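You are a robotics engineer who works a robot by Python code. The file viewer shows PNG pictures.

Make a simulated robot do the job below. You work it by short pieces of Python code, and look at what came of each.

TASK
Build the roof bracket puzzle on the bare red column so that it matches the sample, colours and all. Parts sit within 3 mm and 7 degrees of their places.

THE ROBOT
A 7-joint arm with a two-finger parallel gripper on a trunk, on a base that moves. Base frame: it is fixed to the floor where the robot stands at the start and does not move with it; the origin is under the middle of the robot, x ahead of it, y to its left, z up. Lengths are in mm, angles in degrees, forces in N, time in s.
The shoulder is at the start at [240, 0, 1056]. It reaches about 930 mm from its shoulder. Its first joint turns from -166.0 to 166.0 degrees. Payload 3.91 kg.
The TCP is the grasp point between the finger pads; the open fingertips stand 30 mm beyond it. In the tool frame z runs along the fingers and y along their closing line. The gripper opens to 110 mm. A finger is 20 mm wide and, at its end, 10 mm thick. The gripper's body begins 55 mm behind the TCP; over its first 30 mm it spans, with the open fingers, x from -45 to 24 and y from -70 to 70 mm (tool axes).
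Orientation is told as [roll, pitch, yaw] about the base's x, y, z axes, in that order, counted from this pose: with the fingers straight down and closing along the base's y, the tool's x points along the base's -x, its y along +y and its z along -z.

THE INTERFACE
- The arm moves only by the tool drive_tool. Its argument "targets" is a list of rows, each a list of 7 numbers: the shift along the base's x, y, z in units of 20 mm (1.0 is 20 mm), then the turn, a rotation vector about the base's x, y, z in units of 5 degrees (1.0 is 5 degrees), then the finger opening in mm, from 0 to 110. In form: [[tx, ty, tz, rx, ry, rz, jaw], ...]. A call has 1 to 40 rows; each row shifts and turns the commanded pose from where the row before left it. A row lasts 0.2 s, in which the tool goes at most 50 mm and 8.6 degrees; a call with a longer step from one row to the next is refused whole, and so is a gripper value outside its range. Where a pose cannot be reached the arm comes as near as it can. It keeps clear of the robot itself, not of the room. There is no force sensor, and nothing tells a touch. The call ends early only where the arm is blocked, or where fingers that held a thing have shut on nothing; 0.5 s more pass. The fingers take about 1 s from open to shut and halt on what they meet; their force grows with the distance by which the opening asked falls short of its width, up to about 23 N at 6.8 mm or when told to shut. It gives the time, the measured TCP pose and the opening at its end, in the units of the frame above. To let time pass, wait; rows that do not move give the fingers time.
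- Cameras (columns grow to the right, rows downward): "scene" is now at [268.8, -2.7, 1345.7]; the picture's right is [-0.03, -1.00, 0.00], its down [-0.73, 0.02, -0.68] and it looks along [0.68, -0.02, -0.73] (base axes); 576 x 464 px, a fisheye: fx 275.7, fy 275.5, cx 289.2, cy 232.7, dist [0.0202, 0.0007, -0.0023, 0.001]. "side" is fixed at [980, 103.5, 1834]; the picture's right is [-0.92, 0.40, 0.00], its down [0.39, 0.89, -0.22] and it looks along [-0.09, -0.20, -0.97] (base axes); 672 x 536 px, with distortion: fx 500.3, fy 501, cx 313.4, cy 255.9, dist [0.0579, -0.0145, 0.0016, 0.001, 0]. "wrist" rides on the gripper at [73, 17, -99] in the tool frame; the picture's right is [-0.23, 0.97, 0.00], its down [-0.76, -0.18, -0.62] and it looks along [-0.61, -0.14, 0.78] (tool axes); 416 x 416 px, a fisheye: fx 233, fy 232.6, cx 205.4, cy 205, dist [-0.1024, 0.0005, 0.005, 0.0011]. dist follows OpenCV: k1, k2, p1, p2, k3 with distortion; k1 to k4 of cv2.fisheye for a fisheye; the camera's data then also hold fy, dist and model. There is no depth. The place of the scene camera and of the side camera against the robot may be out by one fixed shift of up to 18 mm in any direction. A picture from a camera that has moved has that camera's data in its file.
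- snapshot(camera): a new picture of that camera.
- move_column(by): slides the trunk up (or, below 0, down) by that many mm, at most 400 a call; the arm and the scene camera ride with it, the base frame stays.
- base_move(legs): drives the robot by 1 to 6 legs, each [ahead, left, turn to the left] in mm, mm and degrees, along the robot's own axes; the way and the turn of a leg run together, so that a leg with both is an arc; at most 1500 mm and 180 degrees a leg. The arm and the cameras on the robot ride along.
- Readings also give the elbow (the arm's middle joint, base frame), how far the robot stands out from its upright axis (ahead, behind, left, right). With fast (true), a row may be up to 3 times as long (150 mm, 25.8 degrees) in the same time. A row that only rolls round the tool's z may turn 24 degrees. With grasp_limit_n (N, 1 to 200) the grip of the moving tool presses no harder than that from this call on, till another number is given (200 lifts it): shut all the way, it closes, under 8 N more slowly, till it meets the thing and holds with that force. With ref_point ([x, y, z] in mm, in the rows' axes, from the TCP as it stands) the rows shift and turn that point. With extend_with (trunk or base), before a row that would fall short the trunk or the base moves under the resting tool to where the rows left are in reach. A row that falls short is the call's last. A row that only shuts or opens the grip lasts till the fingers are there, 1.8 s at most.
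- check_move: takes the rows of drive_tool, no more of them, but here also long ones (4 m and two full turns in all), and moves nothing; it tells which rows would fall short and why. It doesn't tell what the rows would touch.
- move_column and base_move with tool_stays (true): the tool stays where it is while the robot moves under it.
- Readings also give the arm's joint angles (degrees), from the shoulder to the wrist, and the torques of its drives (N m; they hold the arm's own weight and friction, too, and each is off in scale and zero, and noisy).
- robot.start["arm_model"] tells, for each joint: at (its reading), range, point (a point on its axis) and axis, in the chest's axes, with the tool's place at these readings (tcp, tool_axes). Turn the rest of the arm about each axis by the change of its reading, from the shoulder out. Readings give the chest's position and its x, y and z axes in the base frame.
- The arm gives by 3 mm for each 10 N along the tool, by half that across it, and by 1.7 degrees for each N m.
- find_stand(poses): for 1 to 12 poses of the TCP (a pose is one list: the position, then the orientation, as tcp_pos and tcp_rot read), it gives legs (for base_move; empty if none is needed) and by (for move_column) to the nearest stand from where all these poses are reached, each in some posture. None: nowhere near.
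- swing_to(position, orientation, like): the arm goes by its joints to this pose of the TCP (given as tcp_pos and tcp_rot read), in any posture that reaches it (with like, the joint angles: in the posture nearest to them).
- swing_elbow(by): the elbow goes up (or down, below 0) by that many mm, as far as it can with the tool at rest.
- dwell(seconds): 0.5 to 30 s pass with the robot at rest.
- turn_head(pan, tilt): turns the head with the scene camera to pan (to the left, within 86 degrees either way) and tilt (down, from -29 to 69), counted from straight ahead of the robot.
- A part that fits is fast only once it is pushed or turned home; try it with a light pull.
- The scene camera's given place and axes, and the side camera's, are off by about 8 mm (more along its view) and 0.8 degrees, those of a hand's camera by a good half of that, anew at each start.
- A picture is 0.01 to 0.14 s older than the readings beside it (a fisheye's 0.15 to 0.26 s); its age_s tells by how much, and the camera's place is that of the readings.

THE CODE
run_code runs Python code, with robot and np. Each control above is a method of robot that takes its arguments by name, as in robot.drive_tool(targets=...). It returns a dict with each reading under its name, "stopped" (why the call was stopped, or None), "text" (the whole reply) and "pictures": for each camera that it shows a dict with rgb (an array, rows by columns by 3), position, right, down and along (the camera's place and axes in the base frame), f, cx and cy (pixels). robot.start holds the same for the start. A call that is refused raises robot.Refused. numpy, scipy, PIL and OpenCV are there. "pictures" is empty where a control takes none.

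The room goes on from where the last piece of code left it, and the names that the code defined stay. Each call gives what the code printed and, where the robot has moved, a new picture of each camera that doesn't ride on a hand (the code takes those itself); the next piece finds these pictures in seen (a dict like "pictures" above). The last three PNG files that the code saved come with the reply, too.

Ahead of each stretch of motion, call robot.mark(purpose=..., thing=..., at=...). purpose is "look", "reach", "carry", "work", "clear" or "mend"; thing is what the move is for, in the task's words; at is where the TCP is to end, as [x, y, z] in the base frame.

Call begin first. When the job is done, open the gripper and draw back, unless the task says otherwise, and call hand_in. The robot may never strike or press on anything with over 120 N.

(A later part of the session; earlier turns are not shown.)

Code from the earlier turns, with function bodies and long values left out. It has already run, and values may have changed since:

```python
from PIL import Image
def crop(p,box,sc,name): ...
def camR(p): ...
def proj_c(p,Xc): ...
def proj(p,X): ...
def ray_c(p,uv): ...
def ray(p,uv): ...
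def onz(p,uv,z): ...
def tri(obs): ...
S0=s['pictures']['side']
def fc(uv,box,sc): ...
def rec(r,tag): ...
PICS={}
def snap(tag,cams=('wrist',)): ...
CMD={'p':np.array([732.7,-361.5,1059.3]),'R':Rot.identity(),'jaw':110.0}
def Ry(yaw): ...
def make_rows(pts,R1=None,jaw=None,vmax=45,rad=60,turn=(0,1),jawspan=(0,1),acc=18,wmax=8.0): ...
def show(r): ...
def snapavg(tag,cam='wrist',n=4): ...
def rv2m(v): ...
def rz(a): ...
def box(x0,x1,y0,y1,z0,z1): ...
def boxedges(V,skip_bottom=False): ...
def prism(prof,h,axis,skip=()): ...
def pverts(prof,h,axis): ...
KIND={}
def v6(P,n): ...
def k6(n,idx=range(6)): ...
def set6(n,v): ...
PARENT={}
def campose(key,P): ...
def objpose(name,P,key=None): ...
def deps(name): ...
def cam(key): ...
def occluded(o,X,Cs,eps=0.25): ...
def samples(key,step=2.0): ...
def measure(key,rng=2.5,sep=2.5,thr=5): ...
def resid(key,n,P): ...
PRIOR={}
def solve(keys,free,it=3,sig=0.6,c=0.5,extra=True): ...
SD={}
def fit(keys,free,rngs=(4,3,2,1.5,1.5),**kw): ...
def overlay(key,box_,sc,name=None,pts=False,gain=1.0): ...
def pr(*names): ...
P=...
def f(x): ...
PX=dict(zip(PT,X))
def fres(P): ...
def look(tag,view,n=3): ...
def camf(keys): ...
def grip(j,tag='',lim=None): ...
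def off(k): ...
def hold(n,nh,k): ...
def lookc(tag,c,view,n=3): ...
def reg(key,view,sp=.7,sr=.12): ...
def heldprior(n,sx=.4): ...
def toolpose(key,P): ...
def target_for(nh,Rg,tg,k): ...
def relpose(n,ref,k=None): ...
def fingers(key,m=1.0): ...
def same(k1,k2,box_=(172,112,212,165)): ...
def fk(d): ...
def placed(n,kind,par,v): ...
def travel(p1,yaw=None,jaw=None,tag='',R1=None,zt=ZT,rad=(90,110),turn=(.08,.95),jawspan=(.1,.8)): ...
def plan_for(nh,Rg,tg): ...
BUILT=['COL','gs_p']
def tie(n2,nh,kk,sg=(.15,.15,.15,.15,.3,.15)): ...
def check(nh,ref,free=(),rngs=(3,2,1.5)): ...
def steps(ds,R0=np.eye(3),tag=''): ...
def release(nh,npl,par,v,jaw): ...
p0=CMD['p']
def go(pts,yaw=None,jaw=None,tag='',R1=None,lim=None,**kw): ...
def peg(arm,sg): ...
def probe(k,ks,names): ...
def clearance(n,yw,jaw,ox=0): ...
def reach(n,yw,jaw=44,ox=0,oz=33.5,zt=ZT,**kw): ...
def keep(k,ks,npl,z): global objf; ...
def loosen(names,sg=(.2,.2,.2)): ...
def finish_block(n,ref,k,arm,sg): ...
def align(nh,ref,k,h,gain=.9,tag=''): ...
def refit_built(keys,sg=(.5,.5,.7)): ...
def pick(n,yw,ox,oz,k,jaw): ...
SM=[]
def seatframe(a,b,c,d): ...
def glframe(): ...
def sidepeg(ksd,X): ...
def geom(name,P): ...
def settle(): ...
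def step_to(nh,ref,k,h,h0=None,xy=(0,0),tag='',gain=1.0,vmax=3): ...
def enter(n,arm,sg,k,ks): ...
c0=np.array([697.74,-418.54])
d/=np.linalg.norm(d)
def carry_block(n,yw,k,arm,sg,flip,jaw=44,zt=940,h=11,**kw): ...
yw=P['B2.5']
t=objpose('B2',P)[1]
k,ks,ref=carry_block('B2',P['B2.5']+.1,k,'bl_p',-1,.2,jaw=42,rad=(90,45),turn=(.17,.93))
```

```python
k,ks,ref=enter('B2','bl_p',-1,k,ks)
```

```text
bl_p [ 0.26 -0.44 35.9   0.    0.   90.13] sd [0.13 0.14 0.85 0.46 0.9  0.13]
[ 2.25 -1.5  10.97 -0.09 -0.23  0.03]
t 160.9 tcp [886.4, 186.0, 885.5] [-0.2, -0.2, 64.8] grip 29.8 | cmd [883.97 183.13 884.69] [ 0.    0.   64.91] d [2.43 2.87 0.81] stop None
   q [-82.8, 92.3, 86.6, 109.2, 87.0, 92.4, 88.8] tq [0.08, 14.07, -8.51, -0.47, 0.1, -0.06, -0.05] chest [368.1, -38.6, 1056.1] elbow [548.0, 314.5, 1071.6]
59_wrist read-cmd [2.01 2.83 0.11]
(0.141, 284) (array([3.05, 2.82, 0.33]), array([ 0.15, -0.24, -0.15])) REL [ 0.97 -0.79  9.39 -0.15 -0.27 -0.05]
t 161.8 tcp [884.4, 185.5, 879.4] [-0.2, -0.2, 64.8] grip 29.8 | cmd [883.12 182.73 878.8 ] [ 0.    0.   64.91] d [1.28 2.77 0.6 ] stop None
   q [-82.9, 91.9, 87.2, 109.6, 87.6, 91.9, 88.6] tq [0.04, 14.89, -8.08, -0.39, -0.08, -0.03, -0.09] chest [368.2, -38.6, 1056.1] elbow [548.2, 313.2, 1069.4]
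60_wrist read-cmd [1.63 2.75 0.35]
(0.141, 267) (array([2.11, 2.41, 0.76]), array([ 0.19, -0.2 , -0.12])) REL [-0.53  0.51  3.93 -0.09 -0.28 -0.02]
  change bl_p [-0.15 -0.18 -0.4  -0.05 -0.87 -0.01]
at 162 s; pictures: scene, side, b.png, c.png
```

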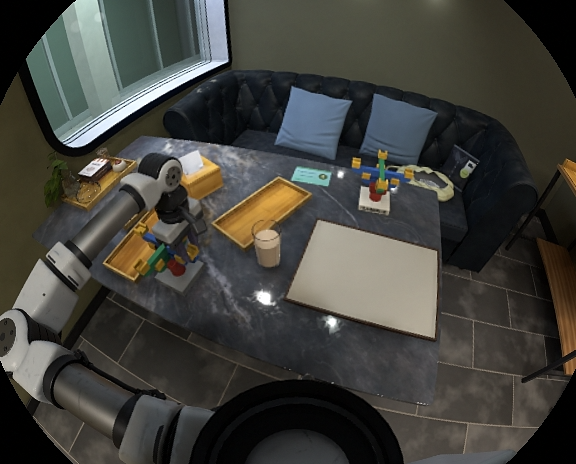

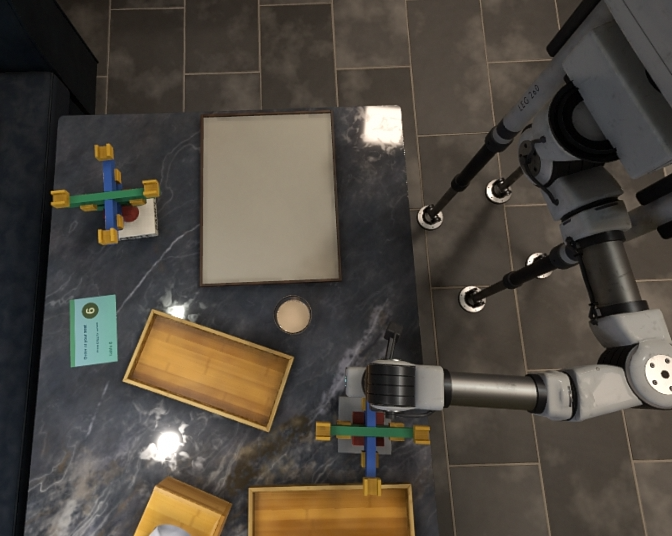

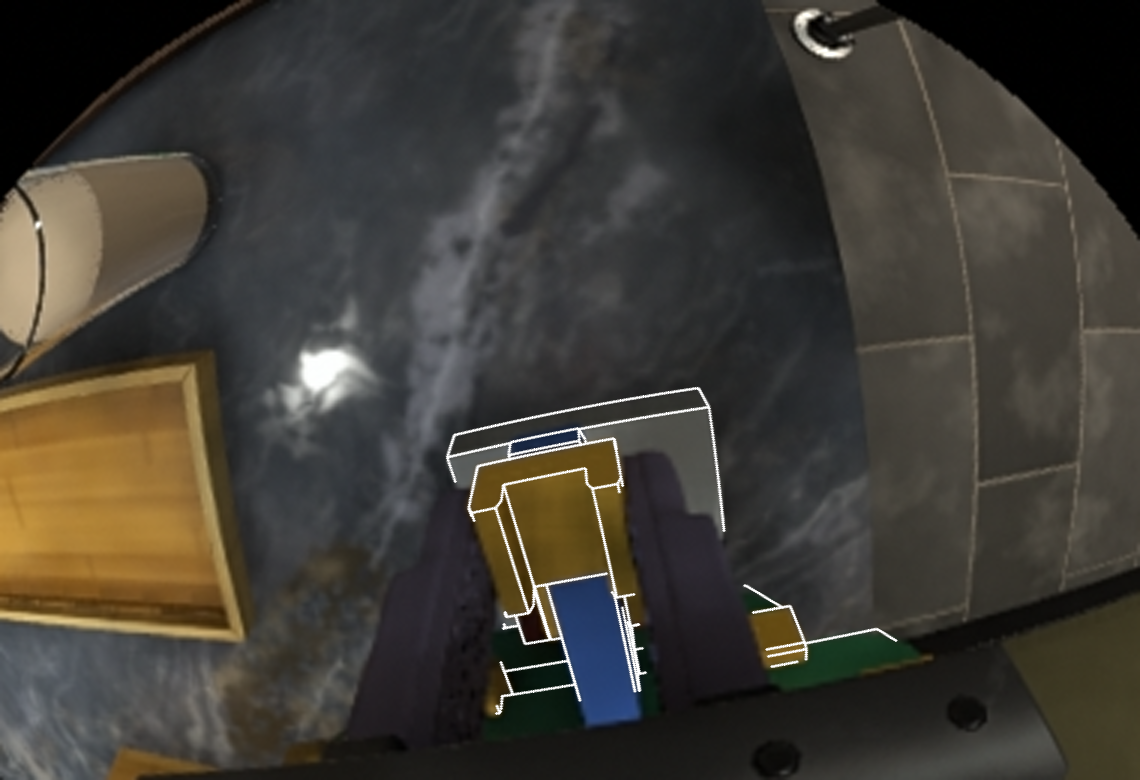

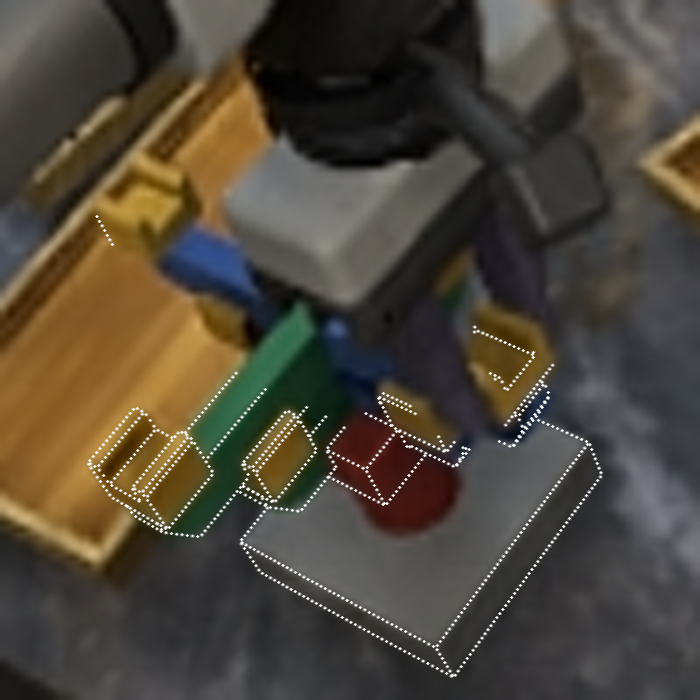

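```python
a=same('58_scene',ks,(132,219,152,242)); b=same('58_scene',ks,(155,275,205,298)); print(a,b)
assert np.abs(a[1]-b[1]).max()<.3
k,ks=finish_block('B2',ref,k,'bl_p',-1)
p0=CMD['p']
robot.mark(purpose='clear',thing='roof bracket puzzle',at=[855,110,1040])
go([[p0[0],p0[1],960],[855,110,1040]],jaw=110,tag='retreat',rad=50,jawspan=(.15,1),vmax=35)
kw_=look('fin',BUILT); kc_=lookc('fin','scene',BUILT,5); kd_=lookc('fin','side',BUILT,5)
print(fit([kw_,kc_,kd_],k6(kw_)+k6(kc_),rngs=(3,2,1.5),extra=False))
Image.fromarray(np.hstack([crop(PICS[kd_],(305,362,440,502),5,'a.png'),crop(PICS[kd_],(40,125,175,265),5,'a.png')])).save('a.png')
Image.fromarray(np.hstack([overlay(kc_,(120,200,220,300),7),crop(PICS[kc_],(120,200,220,300),7,'b.png')])).save('b.png')
Image.fromarray(np.hstack([overlay(kw_,(130,120,290,250),5),crop(PICS[kw_],(130,120,290,250),5,'c.png')])).save('c.png')
```

```text
(0.919, array([ 0.22, -0.32], dtype=float32)) (0.997, array([0.06, 0.02], dtype=float32))
Traceback (most recent call last):
  File "code76", line 3, in <module>
    assert np.abs(a[1]-b[1]).max()<.3
           ^^^^^^^^^^^^^^^^^^^^^^^^^^
AssertionError
at 162 s; pictures: none, as the robot has not moved
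```

```python
print(same('58_scene',ks,(135,223,149,238)),same('58_scene',ks,(131,256,152,277)))
Image.fromarray(np.hstack([crop(PICS[q],(125,212,165,252),14,'a.png') for q in('58_scene',ks)])).save('a.png')
```

```text
(0.872, array([ 0.19, -0.35], dtype=float32)) (0.984, array([0.12, 0.05], dtype=float32))
at 162 s; pictures: a.png
```

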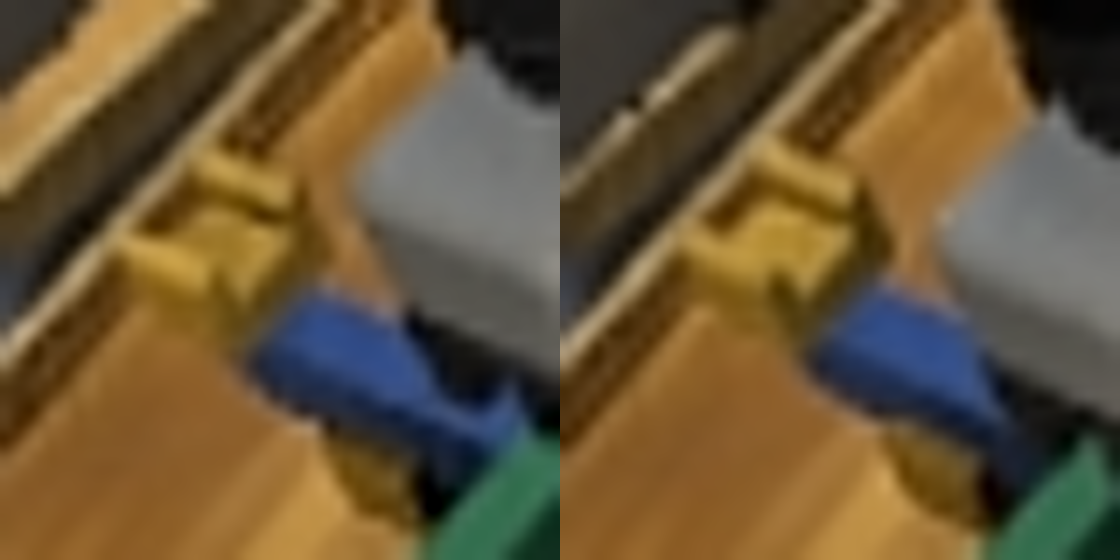

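```python
steps([[.45,-.4,.2],[0,0,0]],ref[0],'B2_relieve')
k,ks=check('B2_h',ref); probe(k,ks,['bl_p'])
print(same('58_scene',ks,(135,223,149,238)),same('58_scene',ks,(131,256,152,277)))
Image.fromarray(np.hstack([crop(PICS[q],(125,212,165,252),14,'a.png') for q in('58_scene',ks)])).save('a.png')
```

```text
t 162.3 tcp [884.3, 185.4, 879.5] [-0.2, -0.2, 64.8] grip 29.8 | cmd [883.67 182.97 879.  ] [ 0.    0.   64.91] d [0.63 2.43 0.5 ] stop None
   q [-83.0, 91.9, 87.2, 109.6, 87.6, 91.9, 88.6] tq [0.48, 15.02, -8.07, -0.67, -0.14, 0.06, -0.04] chest [368.1, -38.6, 1056.1] elbow [548.2, 313.2, 1069.4]
61_wrist read-cmd [0.98 2.41 0.24]
(0.166, 281) (array([ 1.15,  1.69, -0.37]), array([ 0.17, -0.21, -0.21])) REL [-1.14  0.66  3.   -0.11 -0.27 -0.11]
  change bl_p [-0.08 -0.   -0.01 -0.04  0.06 -0.18]
(0.908, array([ 0.22, -0.15], dtype=float32)) (0.974, array([0.21, 0.12], dtype=float32))
at 162 s; pictures: scene, side, a.png
```

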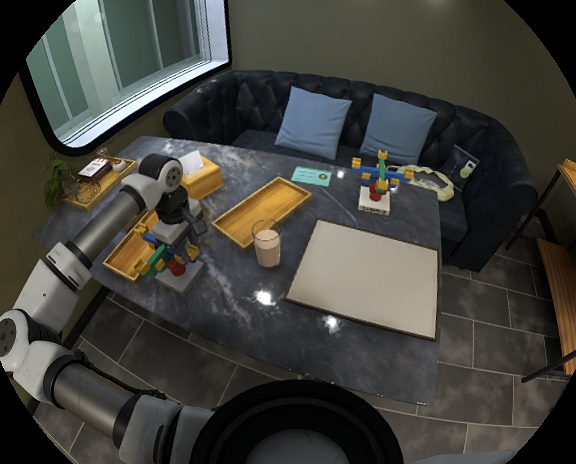

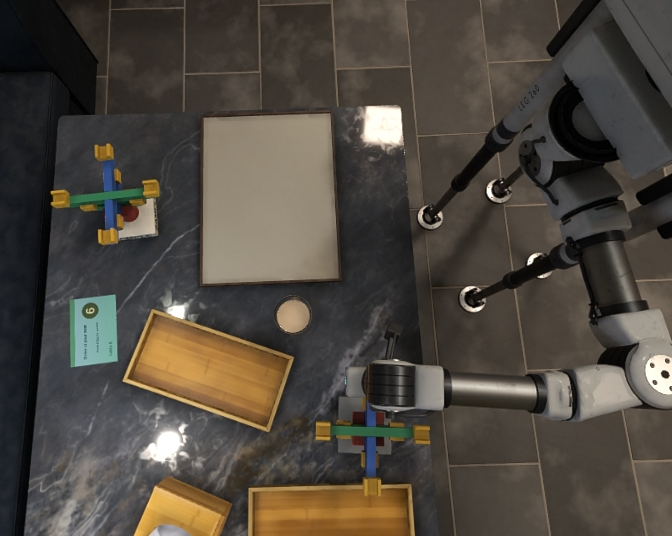

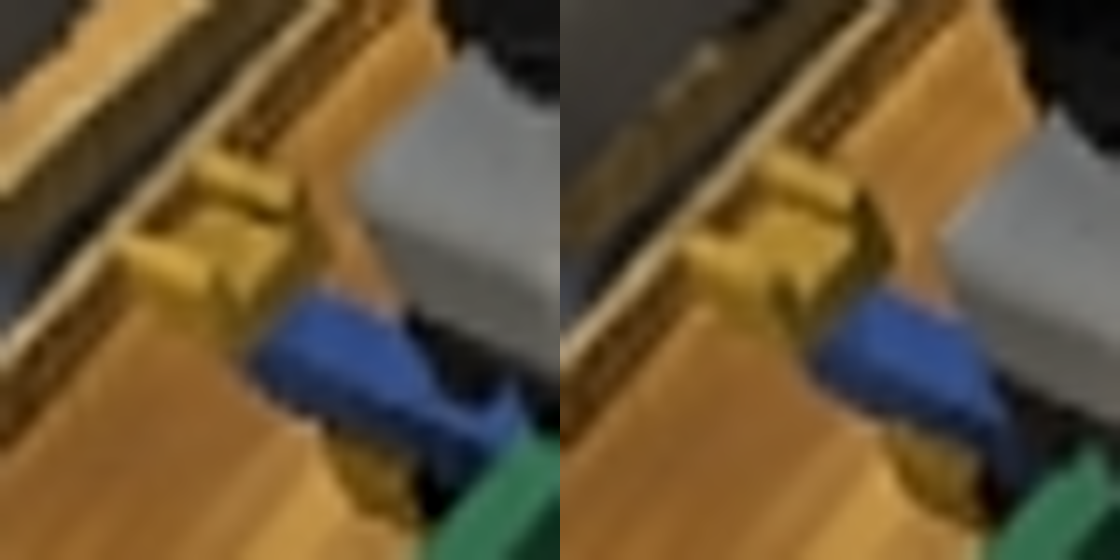

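```python
steps([[.65,-.4,-.3],[0,0,-1.4]],ref[0],'B2_seat')
k,ks=release('B2_h','B2_p','bl_p',[-90,0,24,0,0,0],44)
PRIOR['B2_p.2']=(24,3); print(fit([k,ks],k6(k)+k6(ks)+k6('B2_p'),rngs=(2,1.5),extra=False)); pr('B2_p'); probe(k,ks,['bl_p'])
overlay(k,(110,90,320,250),4,'c.png')
v=v6(P,'B2_p'); assert abs(v[2]-24)<1.5 and abs(v[0]+90)<1.8 and abs(v[1])<1.8
p0=CMD['p']
robot.mark(purpose='clear',thing='roof bracket puzzle',at=[855,110,1040])
go([[p0[0],p0[1],960],[855,110,1040]],jaw=110,tag='retreat',rad=50,jawspan=(.15,1),vmax=35)
kw_=look('fin',BUILT); kc_=lookc('fin','scene',BUILT,5); kd_=lookc('fin','side',BUILT,5)
print(fit([kw_,kc_,kd_],k6(kw_)+k6(kc_),rngs=(3,2,1.5),extra=False))
Image.fromarray(np.hstack([crop(PICS[kd_],(305,362,440,502),5,'a.png'),crop(PICS[kd_],(40,125,175,265),5,'a.png')])).save('a.png')
Image.fromarray(np.hstack([overlay(kc_,(120,200,220,300),7),crop(PICS[kc_],(120,200,220,300),7,'b.png')])).save('b.png')
Image.fromarray(np.hstack([overlay(kw_,(130,120,290,250),5),crop(PICS[kw_],(130,120,290,250),5,'c.png')])).save('c.png')
```

```text
t 163.1 tcp [886.3, 185.4, 878.1] [-0.2, -0.2, 64.8] grip 29.8 | cmd [884.31 183.38 877.3 ] [ 0.    0.   64.91] d [1.99 2.02 0.8 ] stop None
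   q [-82.8, 91.8, 87.3, 109.3, 87.7, 91.8, 88.7] tq [0.3, 15.06, -8.22, -0.71, 0.04, -0.07, -0.08] chest [368.1, -38.6, 1056.1] elbow [546.7, 313.3, 1067.9]
t 163.9 tcp [886.2, 185.4, 878.0] [-0.2, -0.1, 64.8] grip 44.7 | cmd [884.31 183.38 877.3 ] [ 0.    0.   64.91] d [1.89 2.02 0.7 ] stop None
   q [-82.8, 91.7, 87.3, 109.2, 87.6, 91.8, 88.9] tq [-0.03, 15.34, -8.22, -0.7, 0.05, -0.03, -0.07] chest [368.1, -38.6, 1056.1] elbow [546.7, 313.3, 1067.9]
62_wrist read-cmd [ 1.88  1.98 -0.36]
(0.155, 273)
(array([ 1.79,  2.38, -0.74]), array([-0.09, -0.18, -0.34]))
B2_p [-89.69   0.03  24.18  -0.    -0.13  -0.01] sd [0.38 0.2  0.54 0.27 0.38 0.44]
(0.158, 303)
B2_p [-89.89   0.06  24.27  -0.    -0.15   0.03] sd [0.34 0.2  0.6  0.27 0.36 0.42]
  change bl_p [ 0.17 -0.05  0.22 -0.02 -0.1   0.03]
t 166.0 tcp [856.3, 112.5, 1042.2] [-0.1, -0.2, 64.8] grip 109.9 | cmd [ 855.  110. 1040.] [ 0.    0.   64.91] d [1.3 2.5 2.2] stop None
   q [-80.8, 105.8, 70.8, 112.9, 67.8, 100.8, 78.4] tq [-0.41, 12.21, -7.78, -3.13, -0.09, -0.1, -0.03] chest [368.1, -38.6, 1055.9] elbow [552.8, 292.7, 1164.6]
fin_wrist read-cmd [0.6  1.53 1.27]
(0.147, 635)
at 166 s; pictures: scene, side, a.png, b.png, c.png
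```

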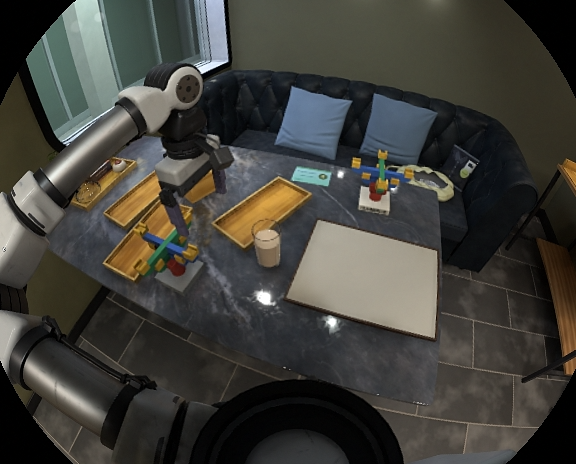

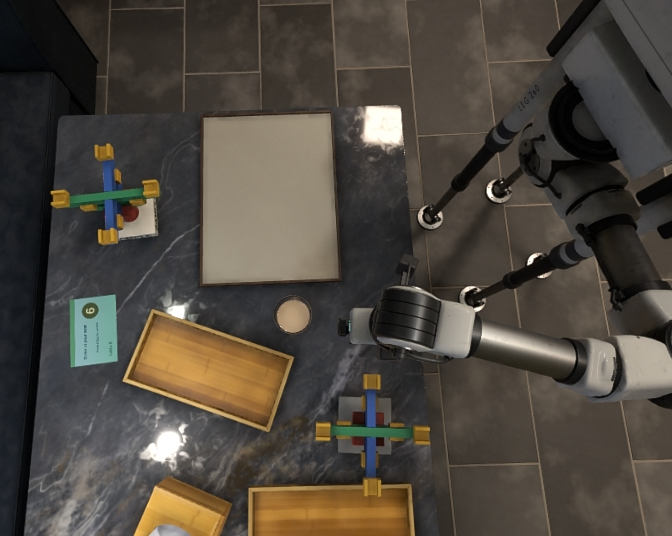

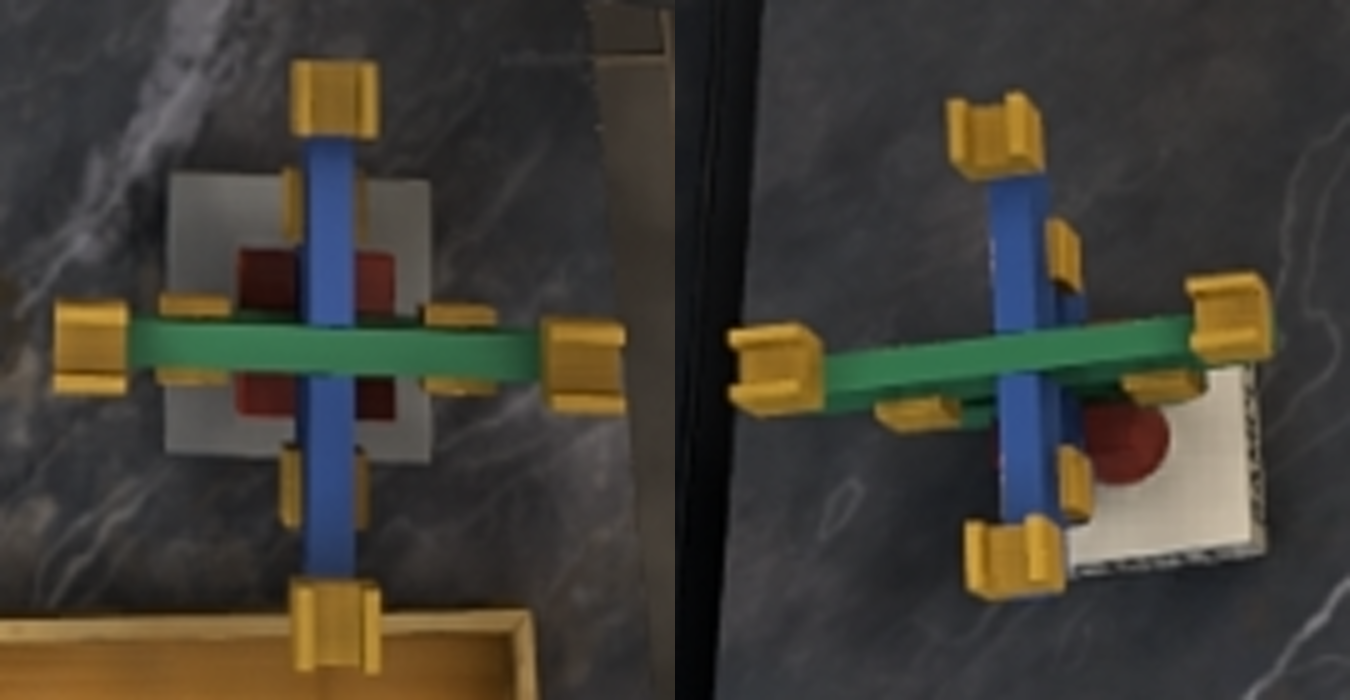

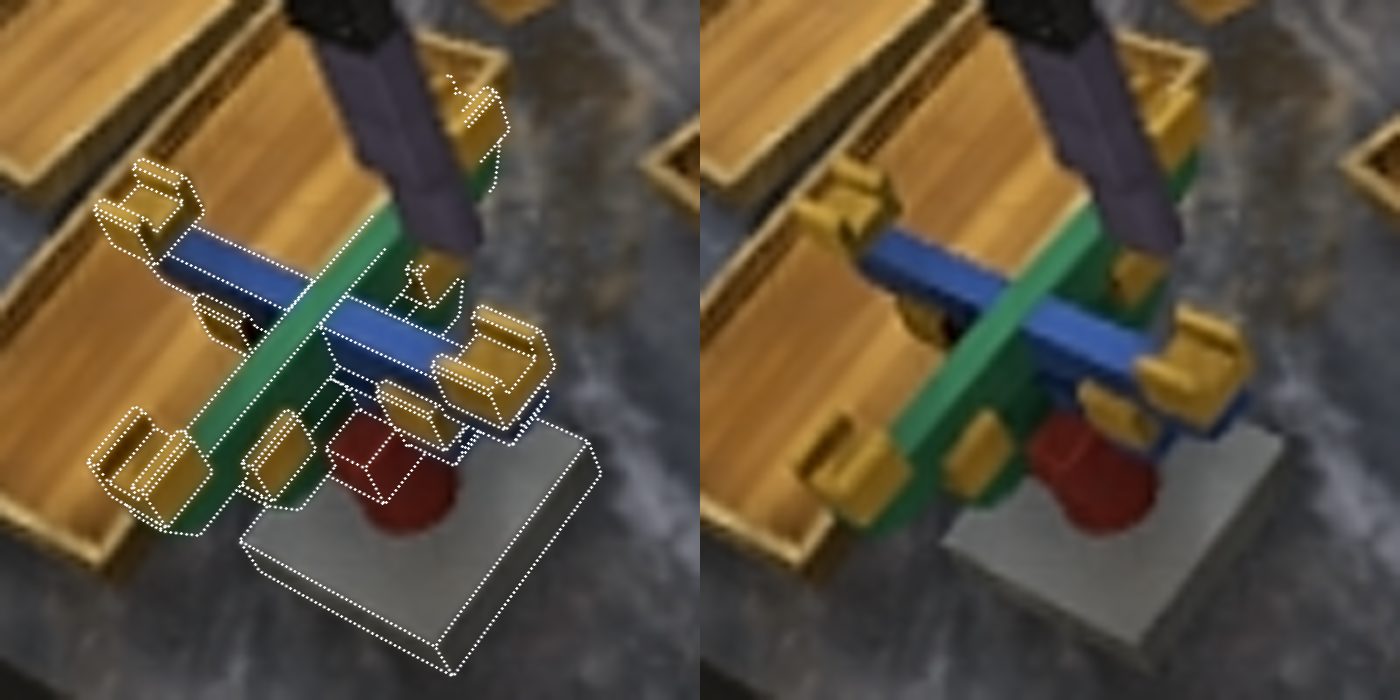

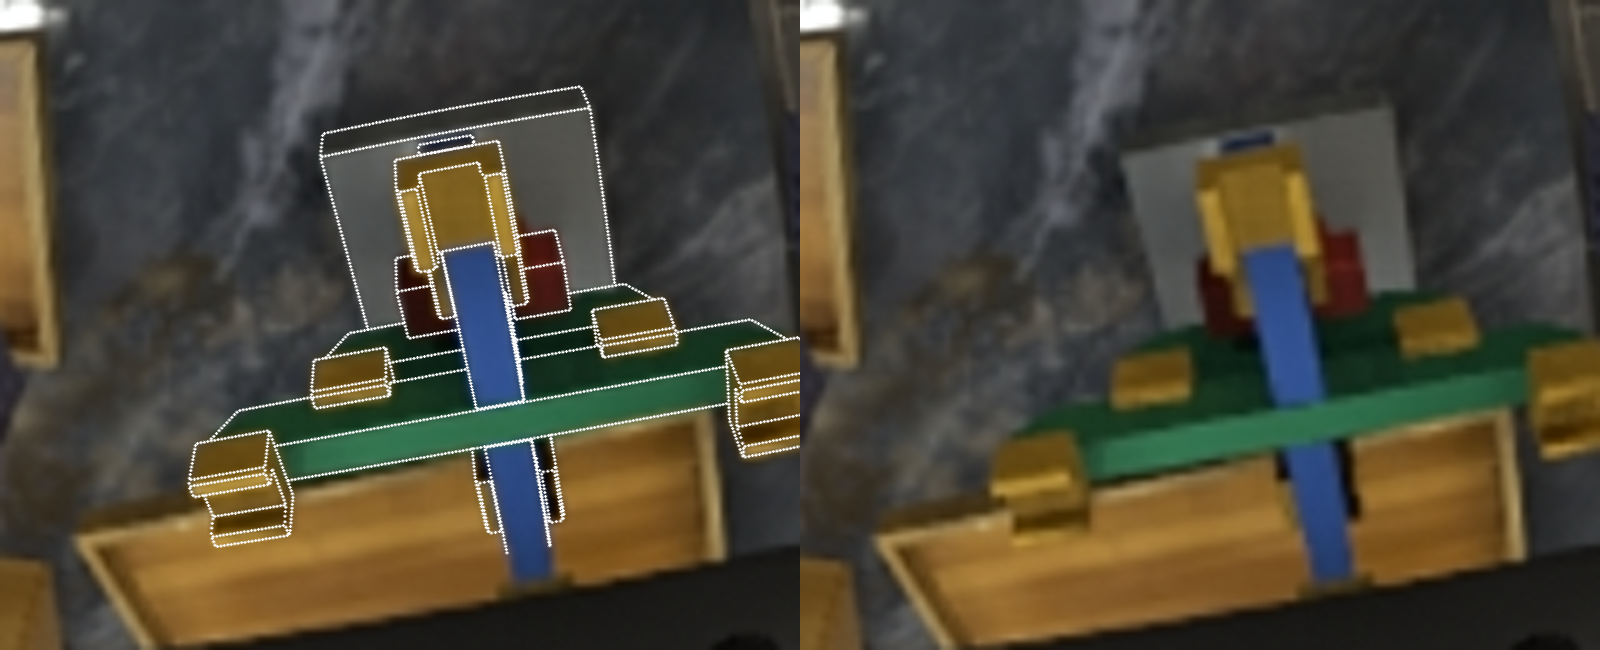

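```python
ideal={'gs_p':(0,0,0,0),'bs_p':(0,0,0,90),'B7_p':(0,-50,24,90),'B3_p':(0,50,24,90),'B0_p':(-50,0,24,0),'B5_p':(50,0,24,0),'bl_p':(0,0,36,90),'gl_p':(0,0,36,0),'B4_p':(-90,0,60,0),'B6_p':(90,0,60,0),'B1_p':(0,90,60,90),'B2_p':(0,-90,60,90)}
rp={n:relpose(n,'COL') for n in ideal}; fr_=k6(kw_)+k6(kc_)+k6(kd_)
for i in range(6): PRIOR[kd_+'.%d'%i]=(0,2 if i<3 else .05)
for n,v in rp.items():
    PARENT[n]='COL'; set6(n,[*v[:3],0,0,v[5]]); fr_+=k6(n)
    for i,sg in enumerate([2,2,2,2,2,3]): PRIOR[n+'.%d'%i]=(P[n+'.%d'%i],sg)
print(fit([kw_,kc_,kd_],fr_,rngs=(2,1.5,1.2),extra=False))
for n,w_ in ideal.items():
    v=v6(P,n); print(n,'off mm',v[:3]-w_[:3],'=',round(np.linalg.norm(v[:3]-w_[:3]),1),'deg',np.r_[v[3:5],v[5]-w_[3]],'sd',np.array([SD[q] for q in k6(n)[:3]]))
A=S0['rgb'].astype(float);B=PICS[kd_]['rgbf']; B=B*A[120:,60:330].mean()/B[120:,60:330].mean()
Image.fromarray(np.clip(np.abs(A-B)*3,0,255).astype(np.uint8)).resize((1008,804)).save('a.png')
```

```text
(0.133, 647)
gs_p off mm [0.76 0.   0.09] = 0.8 deg [0.09 0.19 0.17] sd [0.98 1.   1.48]
bs_p off mm [ 0.24 -0.24 -0.04] = 0.3 deg [ 0.08  0.01 -0.04] sd [1.07 1.94 1.95]
B7_p off mm [-0.14 -0.09  0.28] = 0.3 deg [ 0.07 -0.05 -0.2 ] sd [0.68 1.2  1.56]
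B3_p off mm [-0.14 -0.36  0.39] = 0.6 deg [0.44 0.01 0.1 ] sd [0.53 1.9  1.74]
B0_p off mm [ 0.16  0.23 -0.62] = 0.7 deg [-0.3   0.1  -0.06] sd [0.92 0.7  1.16]
B5_p off mm [0.46 0.39 0.12] = 0.6 deg [0.02 0.07 0.23] sd [1.04 0.71 1.2 ]
bl_p off mm [0.43 0.54 0.3 ] = 0.8 deg [-0.82 -0.28  0.21] sd [0.41 0.87 0.99]
gl_p off mm [ 0.04 -0.48  0.18] = 0.5 deg [-0.09 -0.26  0.  ] sd [0.69 0.48 0.56]
B4_p off mm [-0.16 -0.17  0.14] = 0.3 deg [-0.14 -0.13  0.15] sd [0.71 0.68 0.88]
B6_p off mm [-0.25 -0.28  0.58] = 0.7 deg [0.14 0.4  0.21] sd [0.42 0.67 0.88]
B1_p off mm [-0.   -0.73  0.18] = 0.8 deg [-0.5  -0.09  0.44] sd [0.69 0.8  1.48]
B2_p off mm [ 0.55 -0.65  0.52] = 1.0 deg [0.15 0.3  0.08] sd [0.59 0.47 0.98]
at 166 s; pictures: a.png
```

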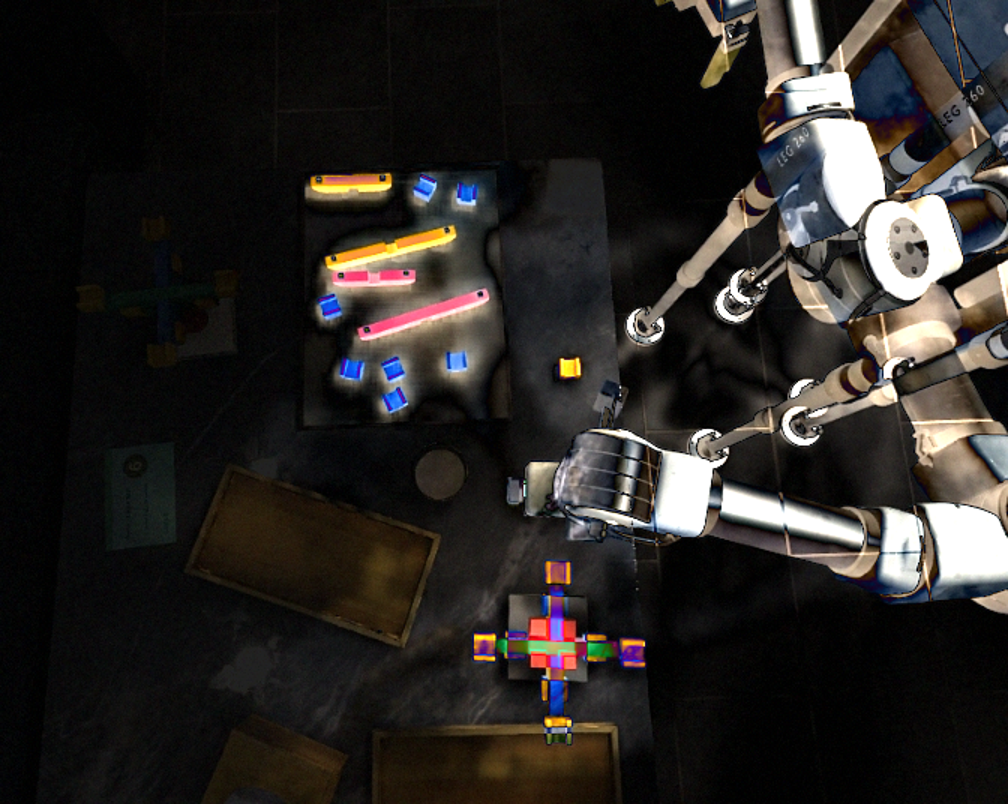

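Request:
hand_in()

```text
Handed in.
```

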